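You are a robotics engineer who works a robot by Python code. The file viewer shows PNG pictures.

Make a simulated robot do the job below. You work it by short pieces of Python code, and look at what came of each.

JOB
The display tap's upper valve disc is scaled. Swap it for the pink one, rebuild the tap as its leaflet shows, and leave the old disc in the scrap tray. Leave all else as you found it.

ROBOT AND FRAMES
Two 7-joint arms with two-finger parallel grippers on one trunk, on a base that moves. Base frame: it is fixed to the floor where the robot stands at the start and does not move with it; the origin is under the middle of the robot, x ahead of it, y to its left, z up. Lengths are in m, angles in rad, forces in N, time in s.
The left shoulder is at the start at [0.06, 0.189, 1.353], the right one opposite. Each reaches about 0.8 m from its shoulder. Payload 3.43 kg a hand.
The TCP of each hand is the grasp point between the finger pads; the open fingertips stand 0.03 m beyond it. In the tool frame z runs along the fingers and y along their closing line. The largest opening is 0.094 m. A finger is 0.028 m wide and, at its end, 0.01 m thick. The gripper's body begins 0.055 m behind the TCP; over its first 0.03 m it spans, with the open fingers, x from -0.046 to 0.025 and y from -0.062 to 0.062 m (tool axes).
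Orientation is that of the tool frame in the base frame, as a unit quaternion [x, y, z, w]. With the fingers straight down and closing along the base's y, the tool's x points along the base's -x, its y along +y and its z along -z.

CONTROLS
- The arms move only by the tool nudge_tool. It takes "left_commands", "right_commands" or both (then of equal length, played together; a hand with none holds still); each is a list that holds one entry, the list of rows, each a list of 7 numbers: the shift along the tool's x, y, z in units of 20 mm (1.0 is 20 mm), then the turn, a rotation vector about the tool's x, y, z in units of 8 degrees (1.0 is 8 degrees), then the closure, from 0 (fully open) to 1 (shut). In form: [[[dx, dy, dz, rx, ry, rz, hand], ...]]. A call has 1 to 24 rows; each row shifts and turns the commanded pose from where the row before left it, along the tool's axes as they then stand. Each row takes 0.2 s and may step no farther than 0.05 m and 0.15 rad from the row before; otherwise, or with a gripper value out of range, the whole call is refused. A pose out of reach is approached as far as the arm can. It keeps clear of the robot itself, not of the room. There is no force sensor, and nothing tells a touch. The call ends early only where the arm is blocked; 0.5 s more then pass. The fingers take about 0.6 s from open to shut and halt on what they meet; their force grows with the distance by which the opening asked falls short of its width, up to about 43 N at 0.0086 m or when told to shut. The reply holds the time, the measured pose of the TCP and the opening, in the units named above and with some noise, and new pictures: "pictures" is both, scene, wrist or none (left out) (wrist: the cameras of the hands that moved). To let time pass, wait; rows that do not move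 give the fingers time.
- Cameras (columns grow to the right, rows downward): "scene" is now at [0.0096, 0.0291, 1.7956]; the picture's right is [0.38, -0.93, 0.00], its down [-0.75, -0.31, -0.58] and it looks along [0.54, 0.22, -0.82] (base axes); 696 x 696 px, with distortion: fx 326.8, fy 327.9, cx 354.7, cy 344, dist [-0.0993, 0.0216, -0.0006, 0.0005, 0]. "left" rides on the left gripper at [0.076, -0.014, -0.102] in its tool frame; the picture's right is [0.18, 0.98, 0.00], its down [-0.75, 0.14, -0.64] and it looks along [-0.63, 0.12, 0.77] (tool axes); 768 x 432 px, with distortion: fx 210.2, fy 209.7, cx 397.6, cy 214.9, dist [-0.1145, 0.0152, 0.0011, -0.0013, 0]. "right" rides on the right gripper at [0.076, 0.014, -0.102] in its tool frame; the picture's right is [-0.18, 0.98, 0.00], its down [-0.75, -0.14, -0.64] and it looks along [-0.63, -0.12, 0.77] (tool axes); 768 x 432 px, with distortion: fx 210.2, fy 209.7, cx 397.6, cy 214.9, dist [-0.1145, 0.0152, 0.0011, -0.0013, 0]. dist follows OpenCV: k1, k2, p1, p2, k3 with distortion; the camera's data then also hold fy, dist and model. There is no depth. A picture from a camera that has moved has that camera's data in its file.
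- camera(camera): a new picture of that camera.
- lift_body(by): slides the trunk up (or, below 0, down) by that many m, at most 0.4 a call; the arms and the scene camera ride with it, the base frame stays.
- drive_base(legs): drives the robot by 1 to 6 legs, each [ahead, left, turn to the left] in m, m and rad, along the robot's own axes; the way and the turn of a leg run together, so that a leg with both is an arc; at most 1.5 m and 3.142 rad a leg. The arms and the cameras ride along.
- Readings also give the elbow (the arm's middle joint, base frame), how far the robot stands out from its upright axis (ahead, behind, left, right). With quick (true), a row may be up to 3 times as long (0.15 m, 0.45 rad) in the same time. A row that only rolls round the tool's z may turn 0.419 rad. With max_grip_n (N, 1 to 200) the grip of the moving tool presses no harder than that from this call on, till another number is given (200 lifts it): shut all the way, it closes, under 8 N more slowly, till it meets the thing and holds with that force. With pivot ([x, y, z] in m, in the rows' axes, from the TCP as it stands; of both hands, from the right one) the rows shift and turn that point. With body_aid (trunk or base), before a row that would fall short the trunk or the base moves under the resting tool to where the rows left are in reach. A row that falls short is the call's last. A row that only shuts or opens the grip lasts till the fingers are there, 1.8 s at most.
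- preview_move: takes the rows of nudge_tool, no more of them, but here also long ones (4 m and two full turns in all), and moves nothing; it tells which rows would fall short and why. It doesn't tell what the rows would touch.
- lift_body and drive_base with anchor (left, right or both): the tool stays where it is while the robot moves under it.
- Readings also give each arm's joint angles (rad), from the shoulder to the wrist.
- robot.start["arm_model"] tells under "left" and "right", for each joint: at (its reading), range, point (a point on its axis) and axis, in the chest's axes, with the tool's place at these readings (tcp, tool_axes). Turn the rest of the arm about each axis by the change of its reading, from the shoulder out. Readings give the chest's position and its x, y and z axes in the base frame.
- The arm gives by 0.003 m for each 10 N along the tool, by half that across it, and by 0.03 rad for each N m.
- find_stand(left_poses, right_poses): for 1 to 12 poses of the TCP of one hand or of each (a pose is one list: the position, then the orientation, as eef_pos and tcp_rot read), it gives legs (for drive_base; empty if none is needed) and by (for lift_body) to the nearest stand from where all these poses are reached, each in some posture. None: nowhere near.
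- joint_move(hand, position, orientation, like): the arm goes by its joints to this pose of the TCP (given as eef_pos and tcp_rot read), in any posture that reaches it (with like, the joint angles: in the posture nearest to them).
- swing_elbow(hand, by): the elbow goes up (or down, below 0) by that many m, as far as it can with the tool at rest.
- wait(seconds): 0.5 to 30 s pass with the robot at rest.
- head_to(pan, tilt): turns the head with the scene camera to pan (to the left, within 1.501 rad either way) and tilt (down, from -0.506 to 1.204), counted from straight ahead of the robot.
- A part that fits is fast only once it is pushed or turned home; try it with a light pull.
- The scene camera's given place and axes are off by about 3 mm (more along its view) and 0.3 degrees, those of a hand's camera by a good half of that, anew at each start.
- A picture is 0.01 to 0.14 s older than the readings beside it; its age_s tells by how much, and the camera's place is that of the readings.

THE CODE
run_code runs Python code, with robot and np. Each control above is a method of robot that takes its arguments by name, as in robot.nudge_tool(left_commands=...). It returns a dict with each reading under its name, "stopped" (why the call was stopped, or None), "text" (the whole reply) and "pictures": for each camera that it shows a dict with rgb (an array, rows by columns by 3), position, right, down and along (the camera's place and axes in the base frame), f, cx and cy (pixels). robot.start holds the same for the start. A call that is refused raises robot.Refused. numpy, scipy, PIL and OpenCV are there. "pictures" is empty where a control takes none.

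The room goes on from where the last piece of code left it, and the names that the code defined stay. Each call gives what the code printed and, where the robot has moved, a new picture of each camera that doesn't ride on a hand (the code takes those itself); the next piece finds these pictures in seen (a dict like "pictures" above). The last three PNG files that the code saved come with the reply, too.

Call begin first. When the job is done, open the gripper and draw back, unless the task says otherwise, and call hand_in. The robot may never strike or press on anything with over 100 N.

Request:
begin()

```text
The code runs in /workdir/runs/start0.
time_s: 0.0
left_eef_pos: [0.3552, 0.3168, 1.1457]
left_tcp_rot: [0.0, 1.0, -0.001, 0.0]
left_gripper_width: 0.094
left_joint angles: [0.405, 0.311, 0.487, 1.963, 0.0, 0.379, -0.405]
left_elbow: [0.2303, 0.2626, 1.5904]
right_eef_pos: [0.3494, -0.0195, 1.1376]
right_tcp_rot: [0.0, 1.0, 0.0, -0.001]
right_gripper_width: 0.0939
right_joint angles: [-0.527, 0.466, 0.307, 2.014, 0.0, 0.353, 0.527]
right_elbow: [0.2408, -0.085, 1.5843]
trunk travel left (down, up): [-0.925, 0.065]
robot x, y, heading: [0.0003, 0.0021, -0.0]
stands out: [0.407, 0.23, 0.378, 0.277]
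chest position: [0.0015, 0.0012, 1.3523]
chest axes: [[1.0, 0.0, -0.0013], [0.0, 1.0, -0.0009], [0.0013, 0.0009, 1.0]]
head pan, tilt: [0.387, 0.953]
at 0 s; pictures: scene
```

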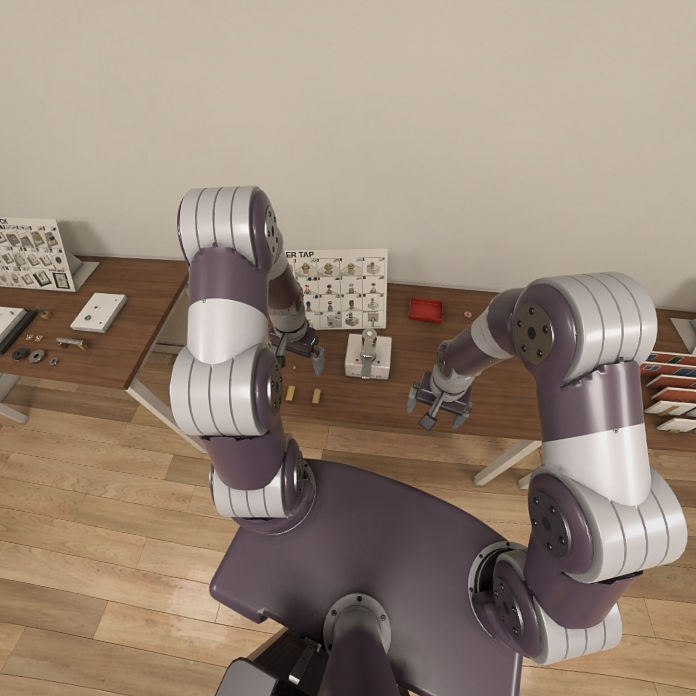

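```python
from PIL import Image
import cv2, json
print(robot.start.keys())
print(robot.start['arm_model'])
def save(p,name,scale=1,crop=None):
    im=Image.fromarray(p['rgb'] if isinstance(p,dict) else p)
    if crop: im=im.crop(crop)
    if scale!=1: im=im.resize((int(im.width*scale),int(im.height*scale)),Image.LANCZOS)
    im.save(name)
r=robot.camera(camera='scene'); S=r['pictures']['scene']
print({k:v for k,v in S.items() if k!='rgb'})
save(S,'s.png',4,(250,230,500,440))
L=robot.camera(camera='left')['pictures']['left']; save(L,'l.png',1.5)
R=robot.camera(camera='right')['pictures']['right']; save(R,'r.png',1.5)
print({k:v for k,v in L.items() if k!='rgb'})
print(r['text'])
```

```text
dict_keys(['stopped', 'text', 'time_s', 'left_eef_pos', 'left_tcp_rot', 'left_gripper_width', 'left_joint angles', 'left_elbow', 'right_eef_pos', 'right_tcp_rot', 'right_gripper_width', 'right_joint angles', 'right_elbow', 'trunk travel left (down, up)', 'robot x, y, heading', 'stands out', 'chest position', 'chest axes', 'head pan, tilt', 'pictures', 'arm_model'])
{'left': {'at': [0.40457, 0.31137, 0.48712, 1.96367, 0.00017, 0.37891, -0.40474], 'range': [[-2.25147, 2.25147], [-0.31416, 2.70526], [-0.45379, 1.65806], [0.03491, 2.56563], [-2.86234, 2.86234], [-2.00713, 0.95993], [-3.00197, 3.00197]], 'point': [[0.0583, 0.1877, -0.0993], [0.0582, 0.1876, 0.0007], [0.1027, 0.2066, 0.1519], [0.2294, 0.2608, 0.238], [0.2885, 0.2862, 0.1705], [0.3514, 0.3131, -0.0002], [0.3515, 0.3132, -0.0702]], 'axis': [[-0.0013, -0.0009, 1.0], [-0.3937, 0.9192, 0.0003], [-0.3937, 0.9192, 0.0003], [-0.3937, 0.9192, 0.0003], [-0.3416, -0.1466, 0.9283], [-0.3938, 0.9192, 0.0003], [-0.0017, -0.001, 1.0]], 'slides': [False, False, False, False, False, False, False], 'tcp': [0.3517, 0.3134, -0.2052], 'tool_axes':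 [[-1.0, 0.0, -0.0017], [0.0, 1.0, 0.001], [0.0017, 0.001, -1.0]]}, 'right': {'at': [-0.52691, 0.46565, 0.30788, 2.01463, -0.00052, 0.35325, 0.52726], 'range': [[-2.25147, 2.25147], [-0.31416, 2.70526], [-0.45379, 1.65806], [0.03491, 2.56563], [-2.86234, 2.86234], [-2.00713, 0.95993], [-3.00197, 3.00197]], 'point': [[0.0583, -0.19, -0.0997], [0.0582, -0.1901, 0.0003], [0.1196, -0.1544, 0.1423], [0.2368, -0.0862, 0.2319], [0.2909, -0.0547, 0.1628], [0.3462, -0.0225, -0.0097], [0.3463, -0.0225, -0.0797]], 'axis': [[0.0013, 0.0009, -1.0], [-0.5028, 0.8644, 0.0001], [-0.5028, 0.8644, 0.0001], [-0.5028, 0.8644, 0.0001], [0.3005, 0.1749, -0.9376], [-0.5033, 0.8641, -0.0001], [0.0016, 0.0008, -1.0]], 'slides': [False, False, False, False, False, False, False], 'tcp': [0.3465, -0.0224, -0.2147], 'tool_axes': [[-1.0, -0.0001, -0.0016], [-0.0001, 1.0, 0.0008], [0.0016, 0.0008, -1.0]]}}
{'position': array([0.0096, 0.0291, 1.7956]), 'right': array([ 3.783e-01, -9.257e-01,  3.000e-04]), 'down': array([-0.7549, -0.3087, -0.5786]), 'along': array([ 0.5357,  0.2186, -0.8156]), 'f': 326.8, 'cx': 354.7, 'cy': 344.0, 'fy': 327.9, 'dist': array([-0.0993,  0.0216, -0.0006,  0.0005,  0.    ]), 'model': 'radial', 'age_s': 0.025}
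{'position': array([0.2781, 0.3015, 1.2471]), 'right': array([-1.856e-01,  9.826e-01, -1.000e-04]), 'down': array([0.7541, 0.1425, 0.641 ]), 'along': array([ 0.63  ,  0.1189, -0.7675]), 'f': 210.2, 'cx': 397.6, 'cy': 214.9, 'fy': 209.7, 'dist': array([-0.1145,  0.0152,  0.0011, -0.0013,  0.    ]), 'model': 'radial', 'age_s': 0.034}
taken
at 0 s; pictures: s.png, l.png, r.png
```

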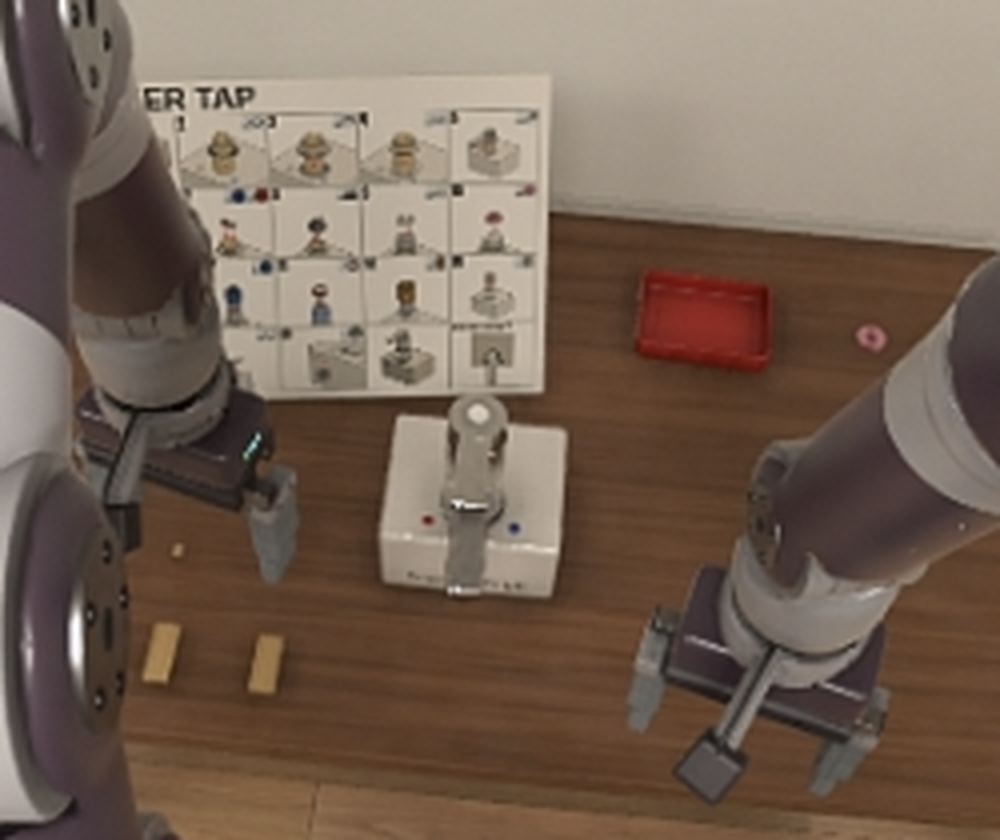

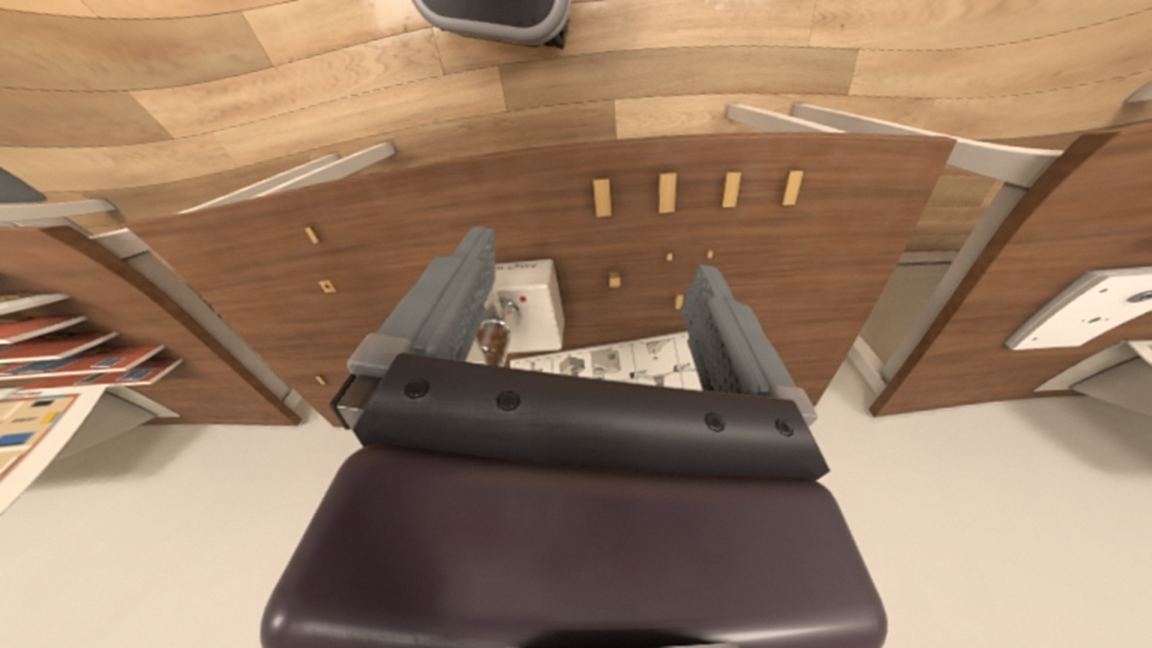

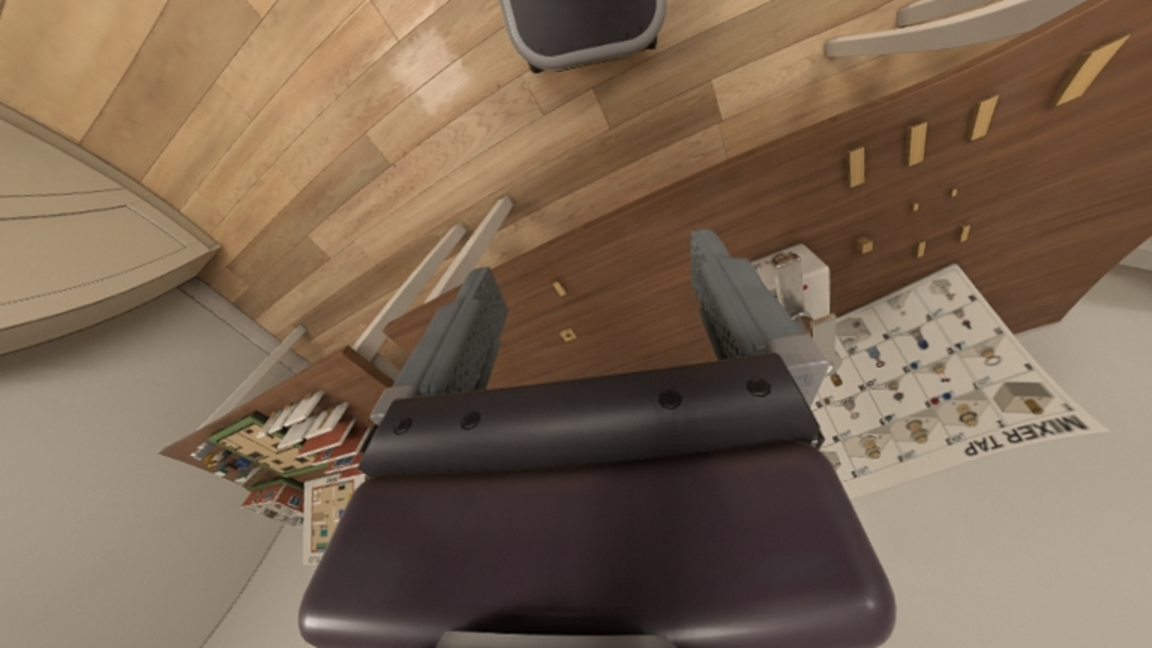

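```python
from scipy.spatial.transform import Rotation as Rot
np.set_printoptions(precision=4,suppress=True,linewidth=160)
def KD(p): return np.array([[p['f'],0,p['cx']],[0,p.get('fy',p['f']),p['cy']],[0,0,1.]]), np.array(p['dist'],float)
def RC(p):
    M=np.array([p['right'],p['down'],p['along']],float).T
    U,_,Vt=np.linalg.svd(M); return U@Vt
def undist(p,uv):
    K,D=KD(p); uv=np.array(uv,float).reshape(-1,1,2)
    return cv2.undistortPointsIter(uv,K,D,None,None,(cv2.TERM_CRITERIA_COUNT|cv2.TERM_CRITERIA_EPS,200,1e-10)).reshape(-1,2)
def ray(p,u,v):
    x,y=undist(p,[u,v])[0]
    d=RC(p)@np.array([x,y,1.]); return np.array(p['position'],float),d/np.linalg.norm(d)
def onz(p,u,v,z):
    o,d=ray(p,u,v); return o+d*(z-o[2])/d[2]
def proj(p,X):
    K,D=KD(p); X=np.array(X,float).reshape(-1,3)
    Xc=(X-p['position'])@RC(p)
    uv,_=cv2.projectPoints(Xc,np.zeros(3),np.zeros(3),K,D)
    return uv.reshape(-1,2).squeeze()
def tri(obs):
    A=np.zeros((3,3));b=np.zeros(3);rs=[]
    for p,u,v in obs:
        o,d=ray(p,u,v); P=np.eye(3)-np.outer(d,d); A+=P;b+=P@o; rs.append((o,P))
    X=np.linalg.solve(A,b)
    return X,[round(float(np.linalg.norm(P@(X-o))),4) for o,P in rs]
def s2(u,v): return (S,250+u/4,230+v/4)
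print('block1',tri([s2(266,663),(L,602/1.5,197/1.5),(R,857/1.5,167/1.5)]))
print('block2',tri([s2(162,653),(L,667/1.5,192/1.5),(R,917/1.5,143/1.5)]))
print('reddot',tri([s2(428,520),(L,523/1.5,299/1.5),(R,805/1.5,287/1.5)]))
save(S,'s.png',2)
```

```text
block1 (array([0.417 , 0.3349, 0.8032]), [0.0015, 0.001, 0.0016])
block2 (array([0.3917, 0.4215, 0.8028]), [0.0021, 0.0015, 0.0011])
reddot (array([0.557 , 0.2452, 0.8776]), [0.0022, 0.0012, 0.0012])
at 0 s; pictures: s.png
```

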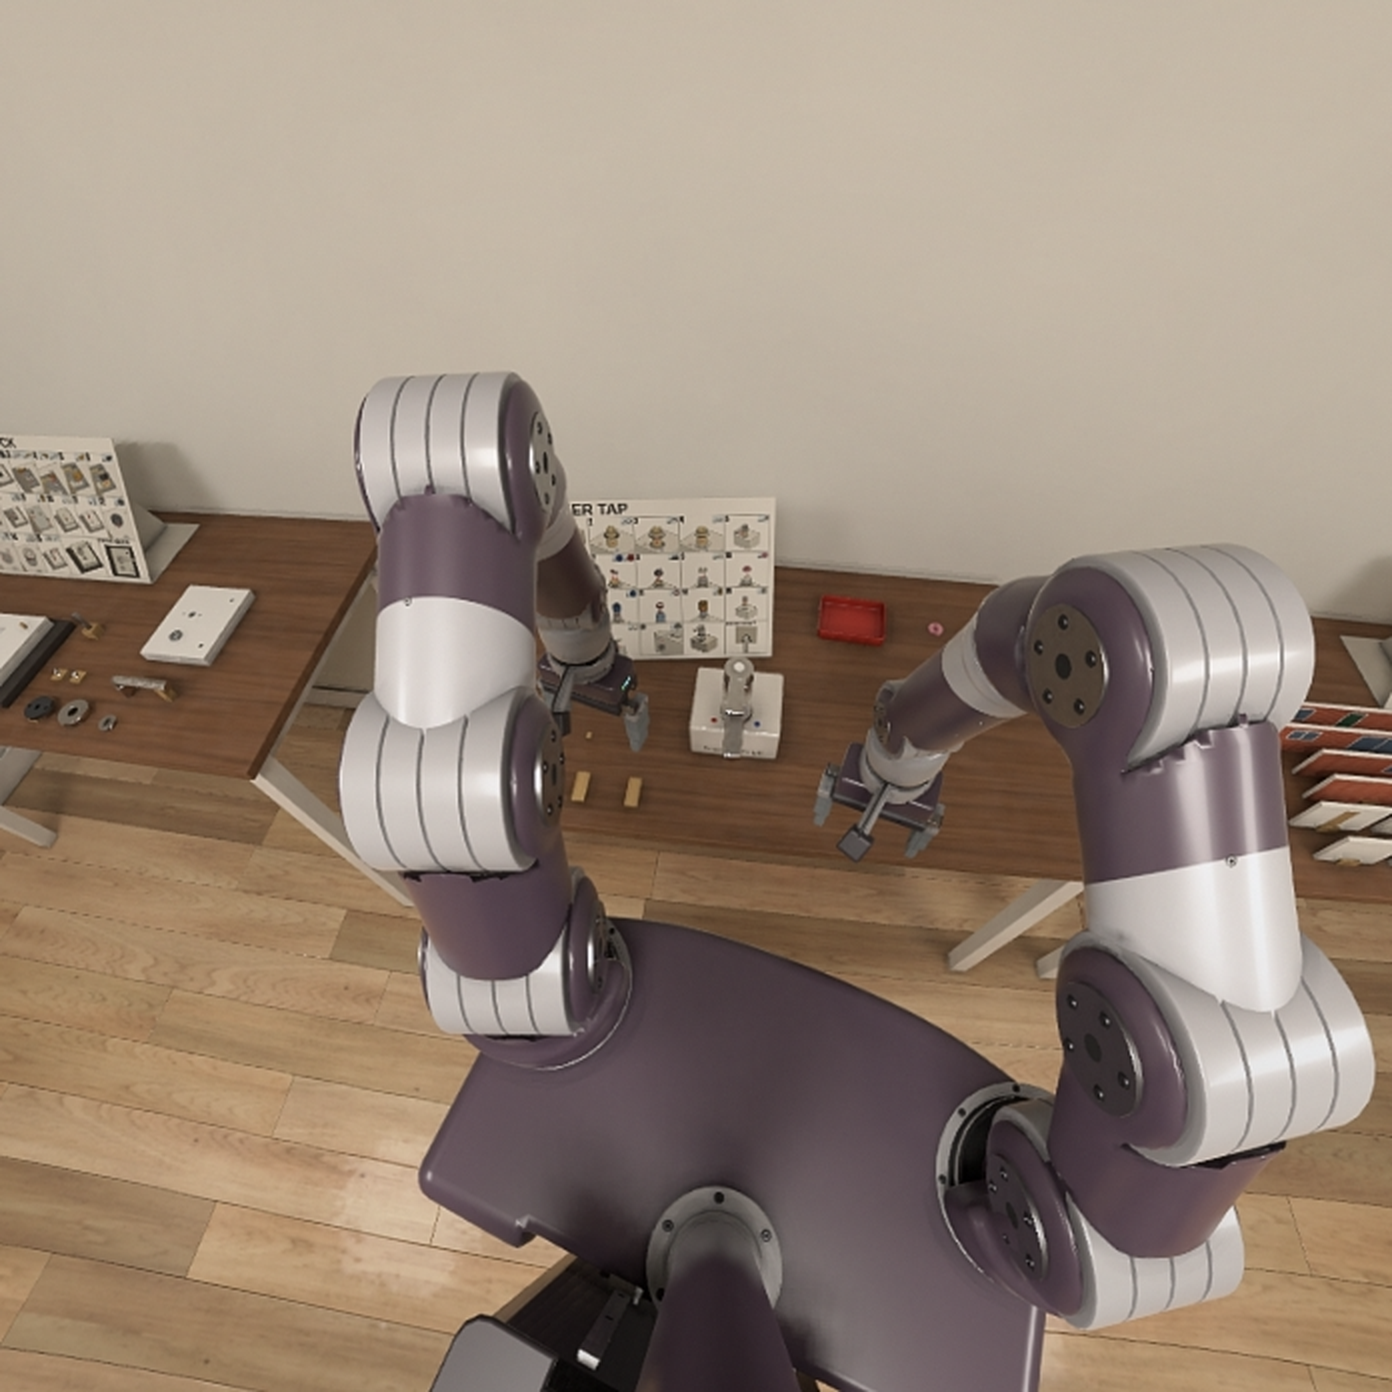

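```python
zt=0.795
for n,(u,v) in dict(front1=(600/2,842/2),front2=(1080/2,882/2),back1=(780/2,567/2),back2=(1010/2,584/2),leafBR=(772/2,657/2),leafB=(620/2,659/2),tray=(852/2,620/2),pink=(936/2,629/2),tapbl=(693/2,753/2),tapbr=(776/2,757/2)).items():
    print(n,onz(S,u,v,zt))
print('leaf TL',tri([(R,1107/1.5,431/1.5),(S,512/2,502/2)]))
print('leaf BL',onz(R,957/1.5,264/1.5,zt), onz(L,687/1.5,332/1.5,zt))
print('lever top',tri([s2(478,413),(R,820/1.5,322/1.5)]))
```

```text
front1 [0.3173 0.3461 0.795 ]
front2 [ 0.5394 -0.3966  0.795 ]
back1 [1.0218 0.2769 0.795 ]
back2 [ 1.1688 -0.2022  0.795 ]
leafBR [0.781  0.2125 0.795 ]
leafB [0.6648 0.4841 0.795 ]
tray [0.9335 0.0924 0.795 ]
pink [ 0.9765 -0.0734  0.795 ]
tapbl [0.5268 0.2712 0.795 ]
tapbr [0.5743 0.1336 0.795 ]
leaf TL (array([0.769 , 0.7126, 1.0433]), [0.0181, 0.0181])
leaf BL [0.618  0.6114 0.795 ] [0.6405 0.5486 0.795 ]
lever top (array([0.598 , 0.235 , 0.9446]), [0.025, 0.025])
at 0 s; pictures: none, as the robot has not moved
```

```python
TH=0.29
A_=np.array([np.cos(TH),np.sin(TH),0]);B_=np.array([-np.sin(TH),np.cos(TH),0]);Z_=np.array([0,0,1.])
RT=np.array([A_,B_,Z_]).T
def T2B(p): return RT@np.array(p,float)
def B2T(p): return RT.T@np.array(p,float)
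last={}
def upd(r):
    for k,v in r.items():
        if k not in('pictures',): last[k]=v
    return r
upd(robot.start)
def pose(h): return np.array(last[h+'_eef_pos'],float),Rot.from_quat(last[h+'_tcp_rot']).as_matrix()
r=upd(robot.drive_base(legs=[[0,0,0.29]]))
print(r['text'])
r=upd(robot.head_to(pan=0.0,tilt=0.9)); print(r['text'])
```

```text
time_s: 1.2
left_eef_pos: [0.2481, 0.4047, 1.145]
left_tcp_rot: [-0.146, 0.989, -0.002, 0.0]
left_gripper_width: 0.094
left_joint angles: [0.405, 0.311, 0.487, 1.963, 0.003, 0.38, -0.41]
left_elbow: [0.1455, 0.3198, 1.5902]
right_eef_pos: [0.3392, 0.0802, 1.1372]
right_tcp_rot: [-0.146, 0.989, -0.002, 0.0]
right_gripper_width: 0.0939
right_joint angles: [-0.527, 0.466, 0.307, 2.014, -0.003, 0.356, 0.529]
right_elbow: [0.2526, -0.0121, 1.5844]
trunk travel left (down, up): [-0.925, 0.065]
robot x, y, heading: [0.0026, -0.0005, 0.285]
stands out: [0.406, 0.264, 0.379, 0.276]
chest position: [0.0005, 0.0023, 1.3521]
chest axes: [[0.9579, 0.2871, -0.0009], [-0.2871, 0.9579, -0.0018], [0.0004, 0.002, 1.0]]
head pan, tilt: [0.387, 0.953]
time_s: 2.5
left_eef_pos: [0.2486, 0.4042, 1.1451]
left_tcp_rot: [-0.146, 0.989, -0.002, -0.001]
left_gripper_width: 0.094
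left_joint angles: [0.407, 0.312, 0.487, 1.963, 0.002, 0.38, -0.407]
left_elbow: [0.1455, 0.3198, 1.5902]
right_eef_pos: [0.3396, 0.0797, 1.1371]
right_tcp_rot: [-0.146, 0.989, -0.001, -0.001]
right_gripper_width: 0.0939
right_joint angles: [-0.527, 0.466, 0.307, 2.014, -0.002, 0.356, 0.529]
right_elbow: [0.2526, -0.0121, 1.5844]
trunk travel left (down, up): [-0.925, 0.065]
robot x, y, heading: [0.0026, -0.0005, 0.285]
stands out: [0.406, 0.264, 0.378, 0.277]
chest position: [0.0018, 0.0013, 1.3527]
chest axes: [[0.9579, 0.2871, -0.0013], [-0.2871, 0.9579, -0.001], [0.001, 0.0013, 1.0]]
head pan, tilt: [-0.002, 0.901]
at 2 s; pictures: scene
```

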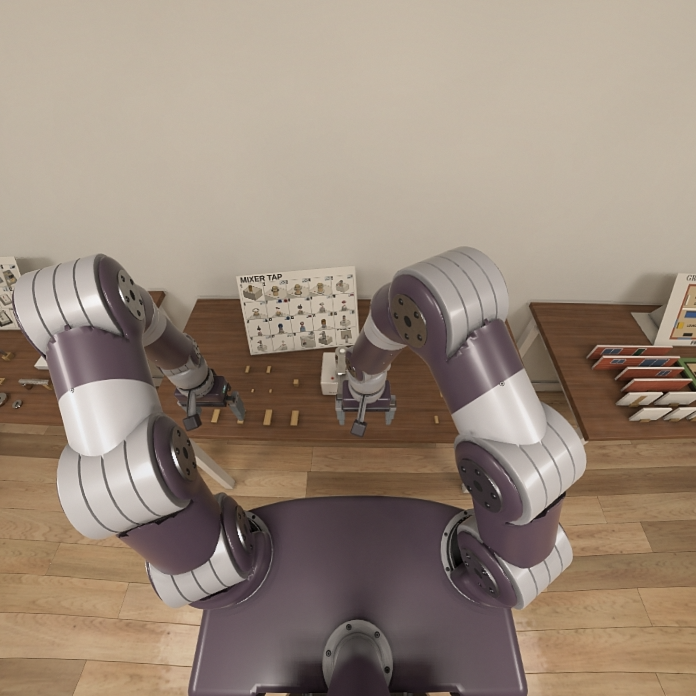

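```python
S1=seen['scene']
save(S1,'s.png',5,(220,250,420,440))
print('TR',B2T(tri([(S,775/2,498/2),(S1,355,266)])[0]))
print('TL',[B2T(tri([(R,1107/1.5,431/1.5),(S1,236,275)])[0]),tri([(R,1107/1.5,431/1.5),(S1,236,275)])[1]])
print('BL',[B2T(tri([(R,957/1.5,264/1.5),(S1,250,355)])[0]),tri([(R,957/1.5,264/1.5),(S1,250,355)])[1]], B2T(onz(S1,250,355,zt)))
print('BR',B2T(onz(S,772/2,657/2,zt)))
RD=np.array([[-1,0,0],[0,1,0],[0,0,-1.]]).T
def ori(yaw=0,pitch=0,roll=0):
    # table-frame orientation; degrees. pitch>0: fingers point forward (after yaw); roll about tool z
    return Rot.from_euler('z',yaw,degrees=True).as_matrix()@Rot.from_euler('y',-pitch,degrees=True).as_matrix()@RD@Rot.from_euler('z',roll,degrees=True).as_matrix()
def tp(h):
    p,R_=pose(h); return RT.T@p, RT.T@R_
grip={'left':0.0,'right':0.0}
def mkrows(p0,R0,p1,R1,g,step=0.04,astep=0.13,nmin=1):
    rv=Rot.from_matrix(R0.T@R1).as_rotvec()
    n=max(nmin,int(np.ceil(np.linalg.norm(p1-p0)/step)),int(np.ceil(np.linalg.norm(rv)/astep)))
    rows=[];Rc=R0.copy()
    for i in range(n):
        d=Rc.T@(p1-p0)/n
        rows.append([*(d/0.02),*(np.degrees(rv/n)/8),g])
        Rc=Rc@Rot.from_rotvec(rv/n).as_matrix()
    return [[float(x) for x in r_] for r_ in rows]
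def send(h,rows,**kw):
    for i in range(0,len(rows),24):
        r=upd(robot.nudge_tool(**{h+'_commands':[rows[i:i+24]]},pictures='none',**kw))
        if r['stopped']:
            print('STOPPED',r['stopped']); break
    return r
def rep(h):
    p,R_=tp(h); print(h,'p',p,'z',R_[:,2].round(3),'x',R_[:,0].round(3),'w',last[h+'_gripper_width'],'q',last[h+'_joint angles'])
def prev(h,p,R_):
    p0,R0=tp(h); rows=mkrows(p0,R0,np.array(p,float),R_,grip[h],step=0.1,astep=0.3)
    return robot.preview_move(**{h+'_commands':[rows]})['text']
print(prev('left',[0.62,0.25,1.05],ori(0,60)))
```

```text
TR [0.9988 0.0001 1.0254]
TL [array([0.9111, 0.4197, 1.0603]), [0.0009, 0.0009]]
BL [array([0.7542, 0.4004, 0.8029]), [0.003, 0.003]] [0.7568 0.4045 0.795 ]
BR [ 0.8092 -0.0197  0.795 ]
every row is in reach
at 2 s; pictures: scene, s.png
```

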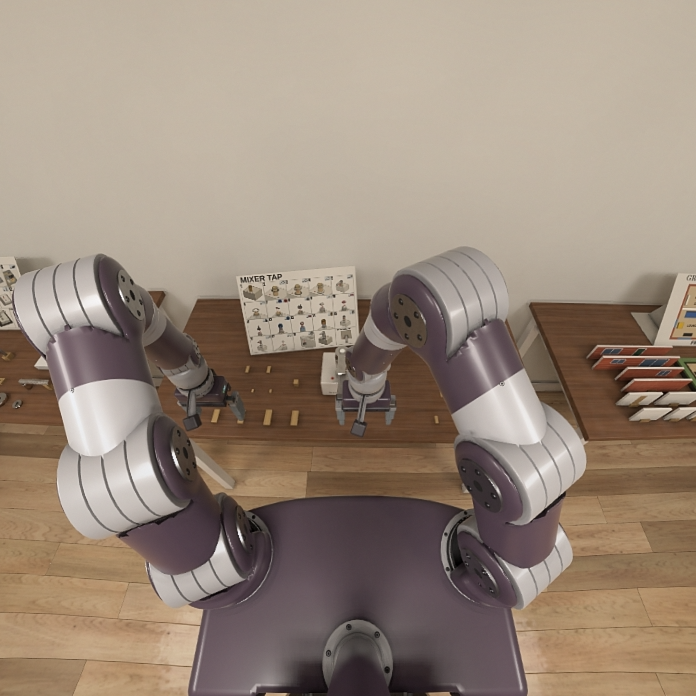

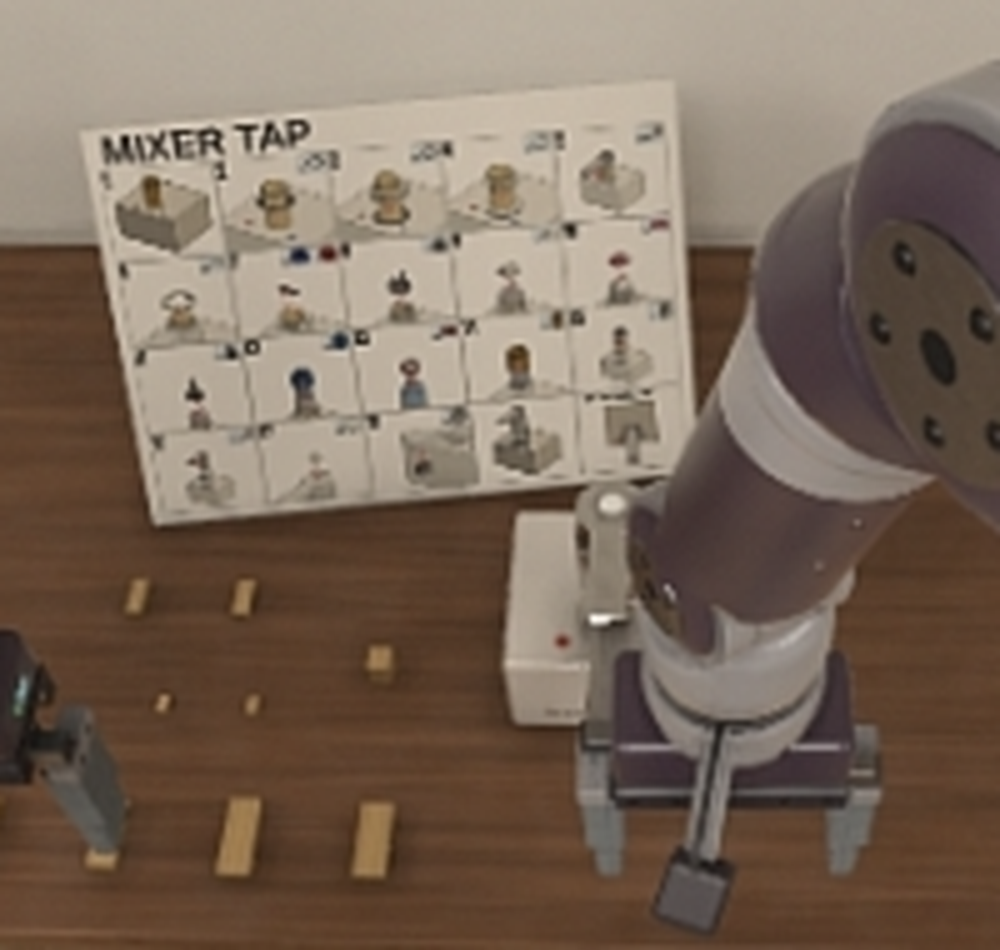

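```python
def go(h,p=None,R_=None,g=None,step=0.04,astep=0.13,nmin=1,show=True,**kw):
    p0,R0=tp(h)
    if g is not None: grip[h]=g
    p1=p0 if p is None else np.array(p,float); R1=R0 if R_ is None else R_
    r=send(h,mkrows(p0,R0,p1,R1,grip[h],step,astep,nmin),**kw)
    p2,R2=tp(h)
    if show: print(h,'at',p2,'err mm',((p2-p1)*1000).round(1),'deg',np.degrees(Rot.from_matrix(R2@R1.T).as_rotvec()).round(2),'w',last[h+'_gripper_width'])
    return r
def cam(c):
    p=dict(robot.camera(camera=c)['pictures'][c])
    for k in('position','right','down','along'): p[k]=RT.T@np.array(p[k],float)
    return p
print(prev('left',[0.40,0.30,1.12],ori(-140,10)))
print(prev('left',[0.40,0.30,1.12],ori(0,-35)))
```

```text
every row is in reach
left hand would fall short: row 3 (row 3: joint 6 at its end (1 is at the shoulder); short by 0.014 m and 0.157 rad; no clear posture reaches the last pose from here; it does with the base 0.1 m ahead and 0.0 to the left; it does with the tool turned by [0.087, 0.227, -0.105] rad about the base axes; with body_aid the robot looks for a place from which the rows are in reach)
at 2 s; pictures: scene
```

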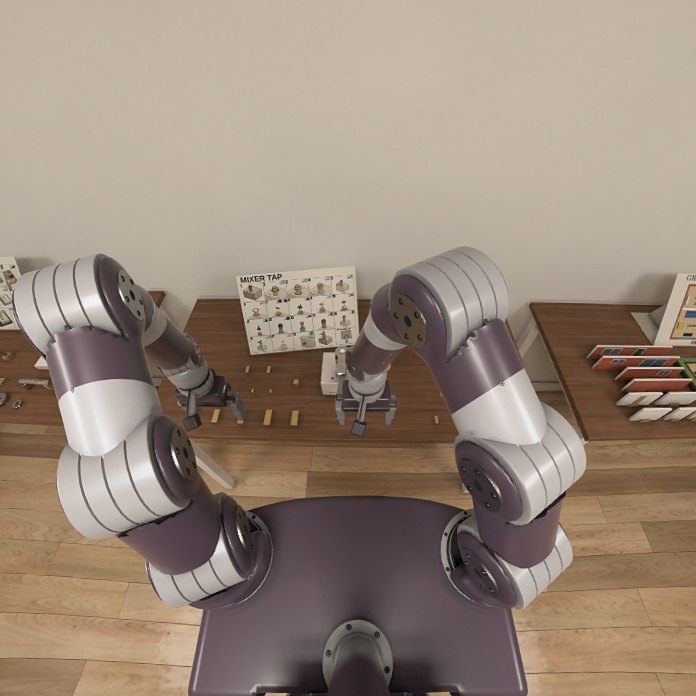

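```python
go('left',[0.36,0.32,1.13],ori(-95,0))
P=cam('left'); save(P,'l.png',1.5); rep('left')
```

```text
left at [0.36   0.3192 1.1301] err mm [ 0.  -0.8  0.1] deg [-0.19 -0.13 -0.01] w 0.094
left p [0.36   0.3192 1.1301] z [ 0.002 -0.003 -1.   ] x [ 0.087  0.996 -0.003] w 0.094 q [0.408, 0.353, 0.51, 1.925, 0.005, 0.351, -2.073]
at 6 s; pictures: scene, l.png
```

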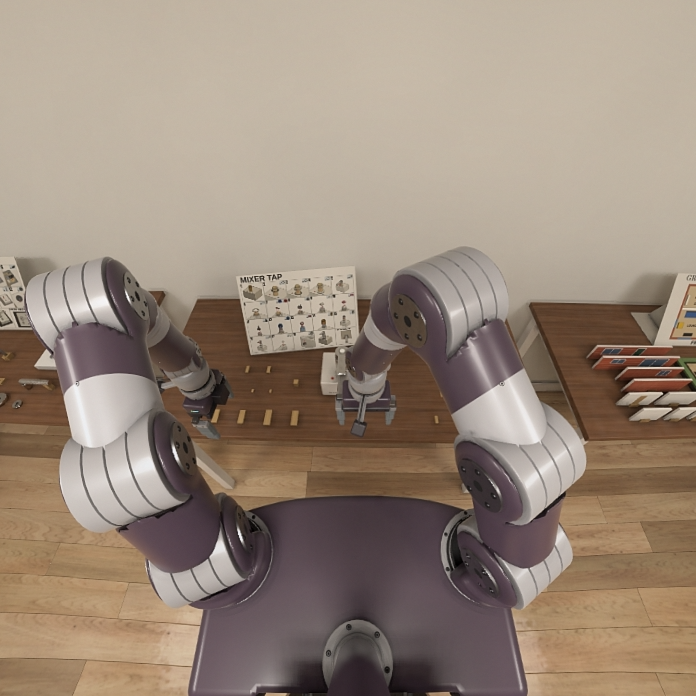

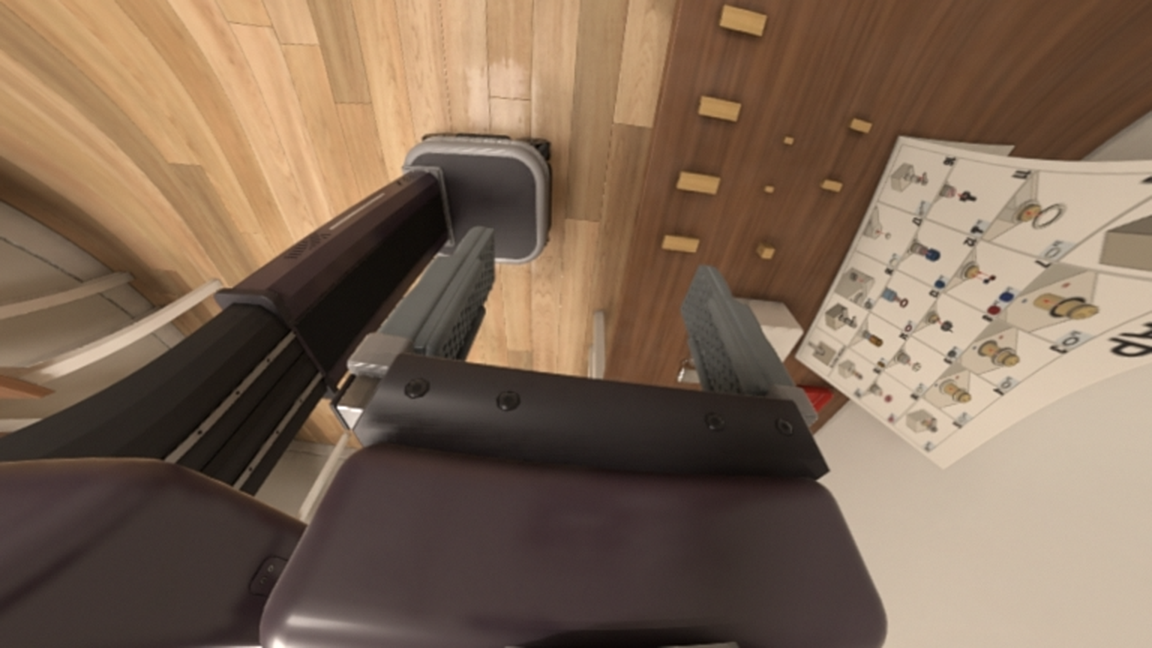

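```python
go('left',[0.33,0.28,1.16],ori(0,0))
go('right',[0.33,-0.28,1.16],ori(0,0))
r=upd(robot.drive_base(legs=[[0.18,0,0]])); print(r['text'])
def scene():
    return cam('scene')
S2=scene(); save(S2,'s.png',3,(200,230,520,500))
```

```text
left at [0.3302 0.2778 1.1611] err mm [ 0.2 -2.2  1.1] deg [ 0.23 -0.03  0.07] w 0.094
right at [ 0.3286 -0.2815  1.1593] err mm [-1.4 -1.5 -0.7] deg [0.02 0.11 0.07] w 0.0939
time_s: 14.1
left_eef_pos: [0.4066, 0.4119, 1.1613]
left_tcp_rot: [-0.144, 0.99, 0.004, 0.0]
left_gripper_width: 0.094
left_joint angles: [0.316, 0.171, 0.524, 2.094, -0.016, 0.349, -0.305]
left_elbow: [0.3018, 0.3368, 1.6072]
right_eef_pos: [0.566, -0.1253, 1.1598]
right_tcp_rot: [-0.145, 0.989, -0.001, -0.001]
right_gripper_width: 0.0939
right_joint angles: [0.335, 0.281, 0.353, 2.196, -0.003, 0.312, -0.332]
right_elbow: [0.4497, -0.1187, 1.6136]
trunk travel left (down, up): [-0.925, 0.065]
robot x, y, heading: [0.1676, 0.0531, 0.29]
stands out: [0.379, 0.256, 0.34, 0.344]
chest position: [0.1722, 0.0514, 1.3527]
chest axes: [[0.9579, 0.2871, -0.0016], [-0.2871, 0.9579, 0.0], [0.0015, 0.0004, 1.0]]
head pan, tilt: [-0.002, 0.901]
at 14 s; pictures: scene, s.png
```

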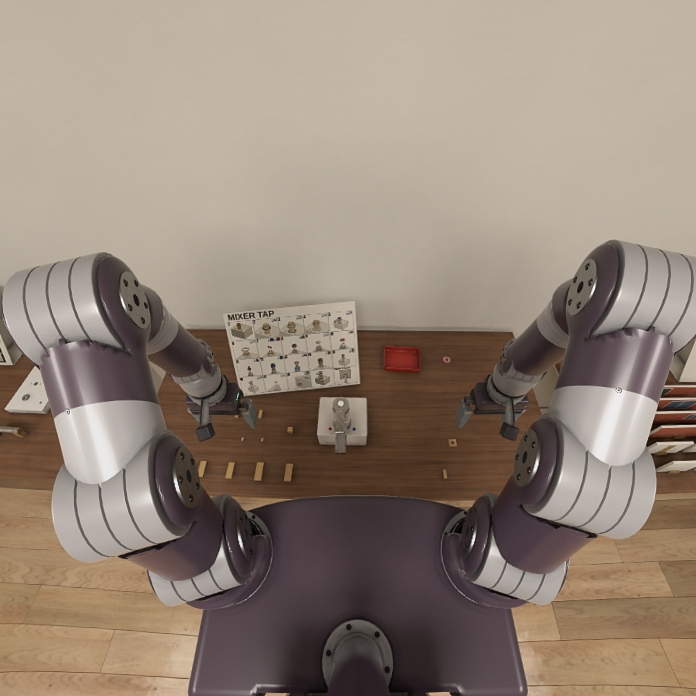

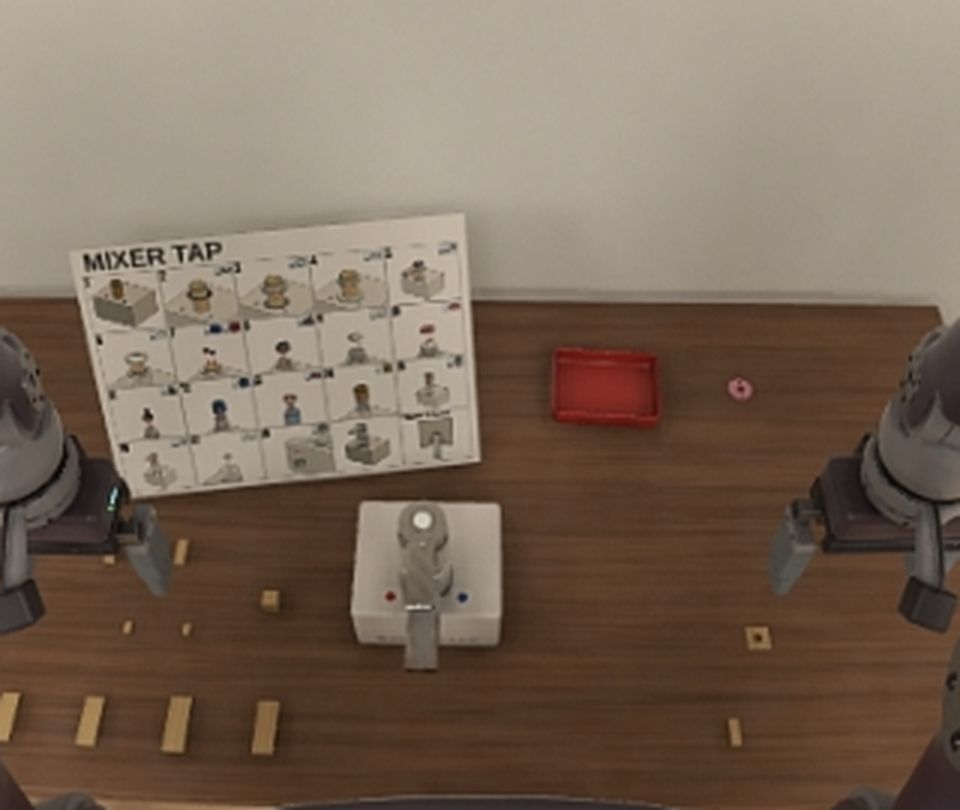

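```python
def toT(p):
    p=dict(p)
    for k in('position','right','down','along'): p[k]=RT.T@np.array(p[k],float)
    return p
ST=toT(S); S1T=toT(S1); PL=P
print('cap',tri([(ST,250+478/4,230+413/4),(S2,200+422/3,230+520/3)]))
print('lever end',tri([(ST,250+473/4,230+505/4),(S2,200+421/3,230+607/3)]))
print('spout end',tri([(ST,250+463/4,230+594/4),(S2,200+421/3,230+668/3)]))
for n,a,b in [('TL',(236,275),(68,251)),('TR',(355,266),(464,213)),('BL',(250.5,355),(130,498))]:
    print(n,tri([(S1T,*a),(S2,200+b[0]/3,230+b[1]/3)]))
LO=np.array([0.756,0.403,0.797]);LU=np.array([0.124,-0.992,0]);LV=np.array([0.504,0.063,0.861]);LN=np.cross(LU,LV)
print(LN)
def rect(p,O,U,V,w,h,res):
    us=(np.arange(int(w*res))+.5)/res; vs=h-(np.arange(int(h*res))+.5)/res
    uu,vv=np.meshgrid(us,vs); X=np.array(O)+uu[...,None]*np.array(U)+vv[...,None]*np.array(V)
    Xc=(X-p['position'])@RC(p); x=Xc[...,0]/Xc[...,2]; y=Xc[...,1]/Xc[...,2]
    k1,k2,p1,p2,k3=p['dist']; r2=x*x+y*y; f=1+k1*r2+k2*r2*r2
    xd=x*f+2*p1*x*y+p2*(r2+2*x*x); yd=y*f+p1*(r2+2*y*y)+2*p2*x*y
    mu=(p['f']*xd+p['cx']).astype(np.float32); mv=(p['fy']*yd+p['cy']).astype(np.float32)
    mu[Xc[...,2]<=0]=-10
    return cv2.remap(p['rgb'],mu,mv,cv2.INTER_CUBIC)
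print(prev('left',[0.72,0.28,1.12],ori(7,55)))
go('left',[0.72,0.28,1.12],ori(7,55))
P=cam('left'); save(P,'l.png',1.5)
save(rect(P,LO-0.02*LU-0.02*LV,LU,LV,0.47,0.345,2500),'rect.png')
```

```text
cap (array([0.6167, 0.0384, 1.009 ]), [0.0004, 0.0004])
lever end (array([0.5328, 0.0366, 1.0106]), [0.0002, 0.0002])
spout end (array([0.5149, 0.0396, 0.9126]), [0.0002, 0.0002])
TL (array([0.8733, 0.4022, 1.0904]), [0.0008, 0.0008])
TR (array([0.9572, 0.0002, 1.0588]), [0.0, 0.0])
BL (array([0.7611, 0.4005, 0.7878]), [0.0045, 0.0045])
[-0.8541 -0.1068  0.5078]
left hand would fall short: row 4 (row 4: joint 3, 5 at its end (1 is at the shoulder); short by 0.009 m and 0.052 rad; another posture of the arm reaches the last pose; with body_aid the robot looks for a place from which the rows are in reach)
left at [0.7124 0.2821 1.121 ] err mm [-7.6  2.1  1. ] deg [-0.61  2.71 -0.77] w 0.094
at 17 s; pictures: scene, l.png, rect.png
```

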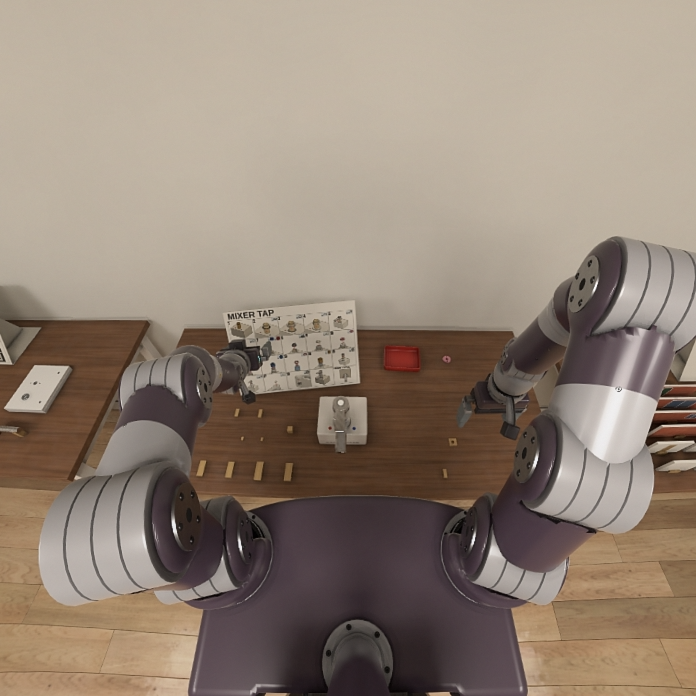

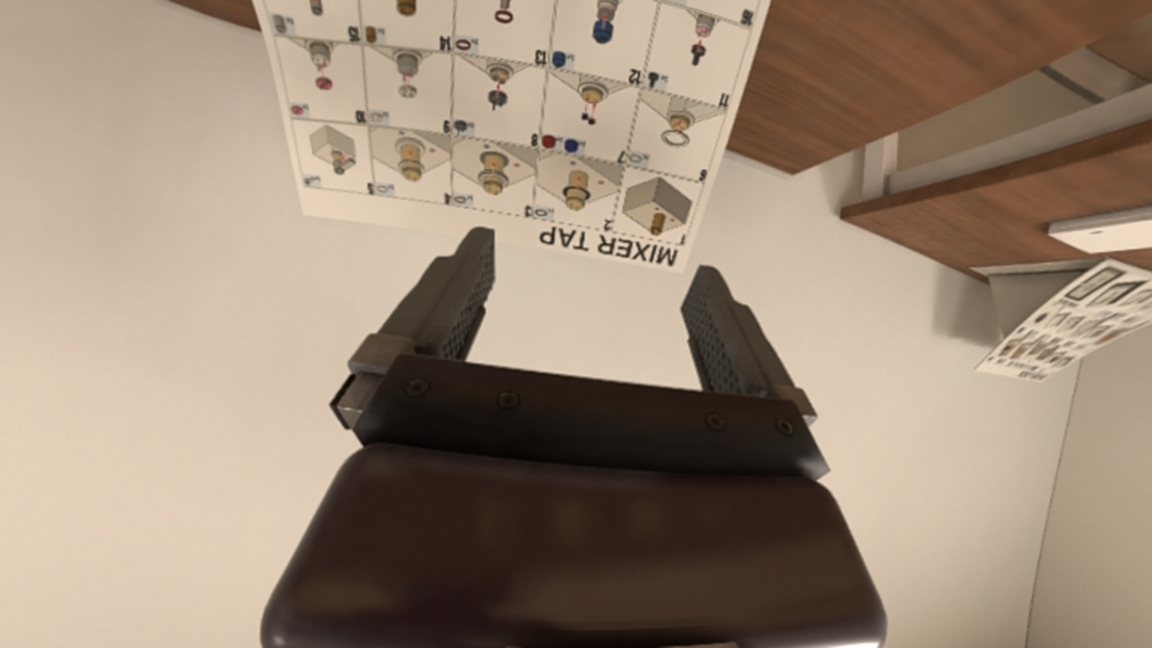

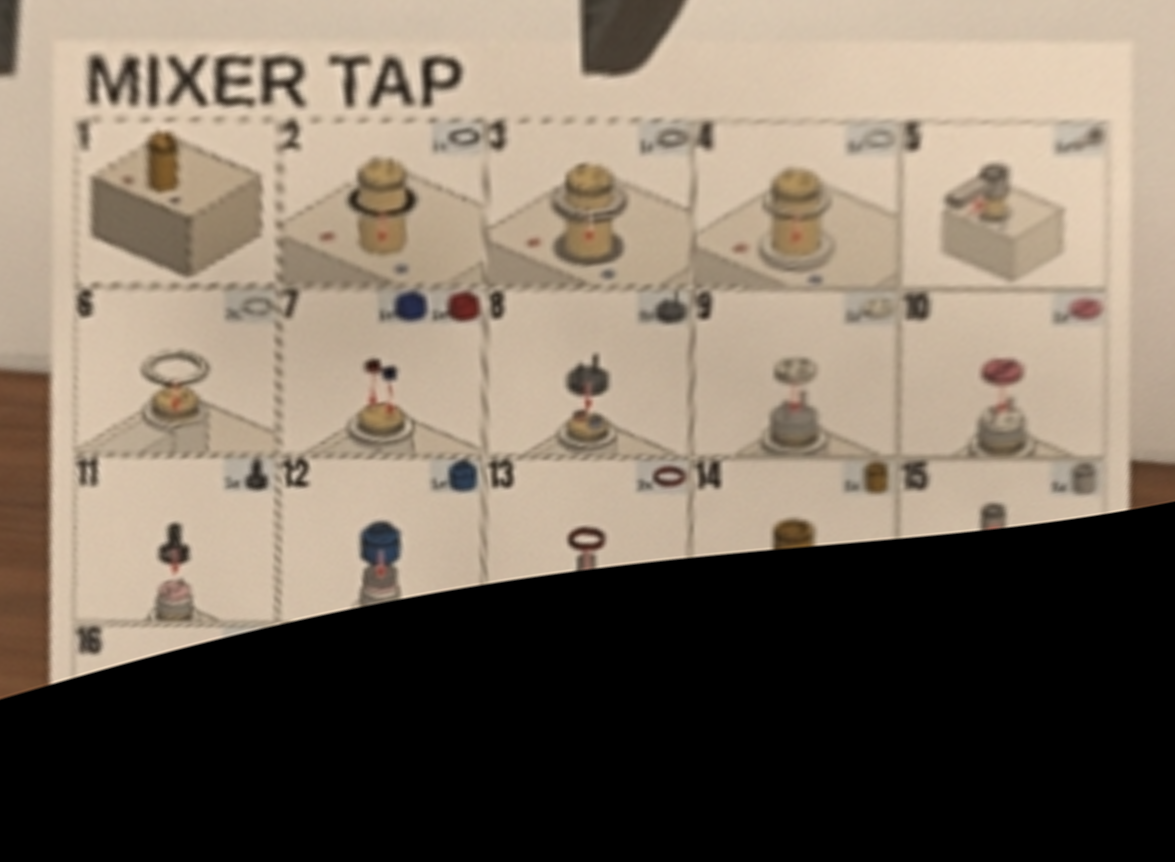

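```python
rep('left')
def leafpose(u,v,pitch,clear=0.035,yaw=7):
    # TCP such that fingertip centre is 'clear' off the leaflet, above leaflet point (u,v)
    R_=ori(yaw,pitch); tip=LO+u*LU+v*LV+clear*LN
    return tip-0.03*R_[:,2],R_
for pitch in (25,35,45):
    p,R_=leafpose(0.12,0.2,pitch); print(p,prev('left',p,R_))
```

```text
left p [0.7124 0.2821 1.121 ] z [ 0.786  0.083 -0.612] x [-0.608 -0.071 -0.791] w 0.094 q [0.243, -0.021, 1.663, 0.963, 2.843, 0.389, -2.943]
[0.8292 0.2913 1.0142] left hand would fall short: row 2 (row 2: the arm can't take that pose from this posture; short by 0.028 m and 0.087 rad; another posture of the arm reaches the last pose; with body_aid the robot looks for a place from which the rows are in reach)
[0.8247 0.2907 1.0115] every row is in reach
[0.8207 0.2902 1.0082] every row is in reach
at 17 s; pictures: scene
```

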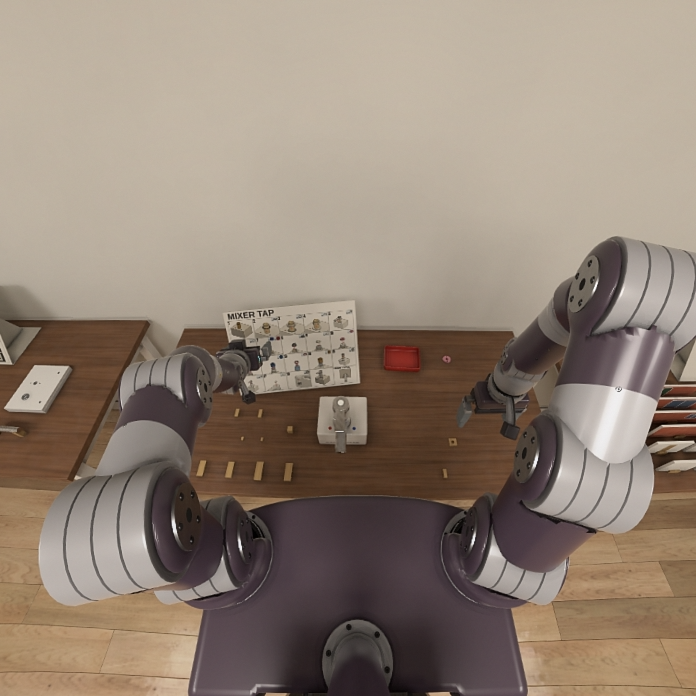

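```python
def jm(h,p,R_,like=None):
    kw={} if like is None else dict(like=[float(x) for x in like])
    r=upd(robot.joint_move(hand=h,position=[float(x) for x in T2B(p)],orientation=[float(x) for x in Rot.from_matrix(RT@R_).as_quat()],**kw))
    if r['stopped']: print('STOPPED',r['stopped'])
    rep(h); return r
go('left',[0.62,0.30,1.20],ori(7,50)); rep('left')
jm('left',[0.64,0.30,1.17],ori(7,45),like=[0.3,0.4,0.5,1.8,0,-0.4,-0.2])
```

```text
left at [0.6176 0.3001 1.2004] err mm [-2.4  0.1  0.4] deg [ 0.24 -0.42 -0.19] w 0.094
left p [0.6176 0.3001 1.2004] z [ 0.765  0.094 -0.637] x [-0.633 -0.073 -0.771] w 0.094 q [0.391, -0.304, 1.319, 1.737, 2.705, 0.513, -2.936]
left p [0.6402 0.2992 1.1696] z [ 0.698  0.091 -0.71 ] x [-0.705 -0.084 -0.704] w 0.094 q [0.342, -0.237, 1.499, 1.428, -0.449, -0.351, 0.264]
at 23 s; pictures: scene
```

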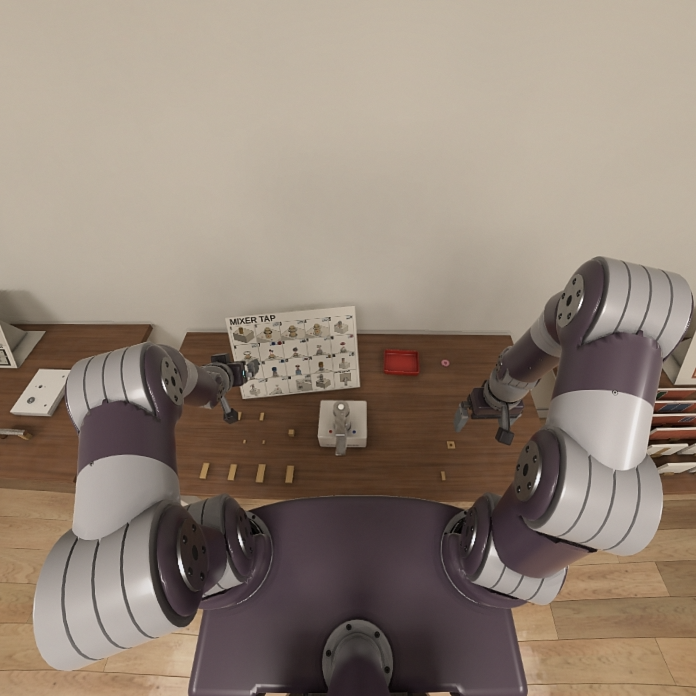

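```python
print(last['chest position'])
leafpics={}
p,R_=leafpose(0.12,0.14,55,0.04); print(p,prev('left',p,R_))
go('left',p,R_); rep('left')
P=cam('left'); leafpics['a']=P
save(P,'l.png',1.5)
save(rect(P,LO,LU,LV,0.26,0.16,4500),'rect.png')
```

```text
[0.1719, 0.0509, 1.3747]
[0.7829 0.2855 0.9551] every row is in reach
left at [0.7864 0.2847 0.9572] err mm [ 3.6 -0.8  2.1] deg [-0.49 -0.08 -0.19] w 0.094
left p [0.7864 0.2847 0.9572] z [ 0.814  0.092 -0.573] x [-0.568 -0.075 -0.819] w 0.094 q [0.197, 1.134, 1.114, 0.48, -0.133, -0.552, 0.075]
at 25 s; pictures: scene, l.png, rect.png
```

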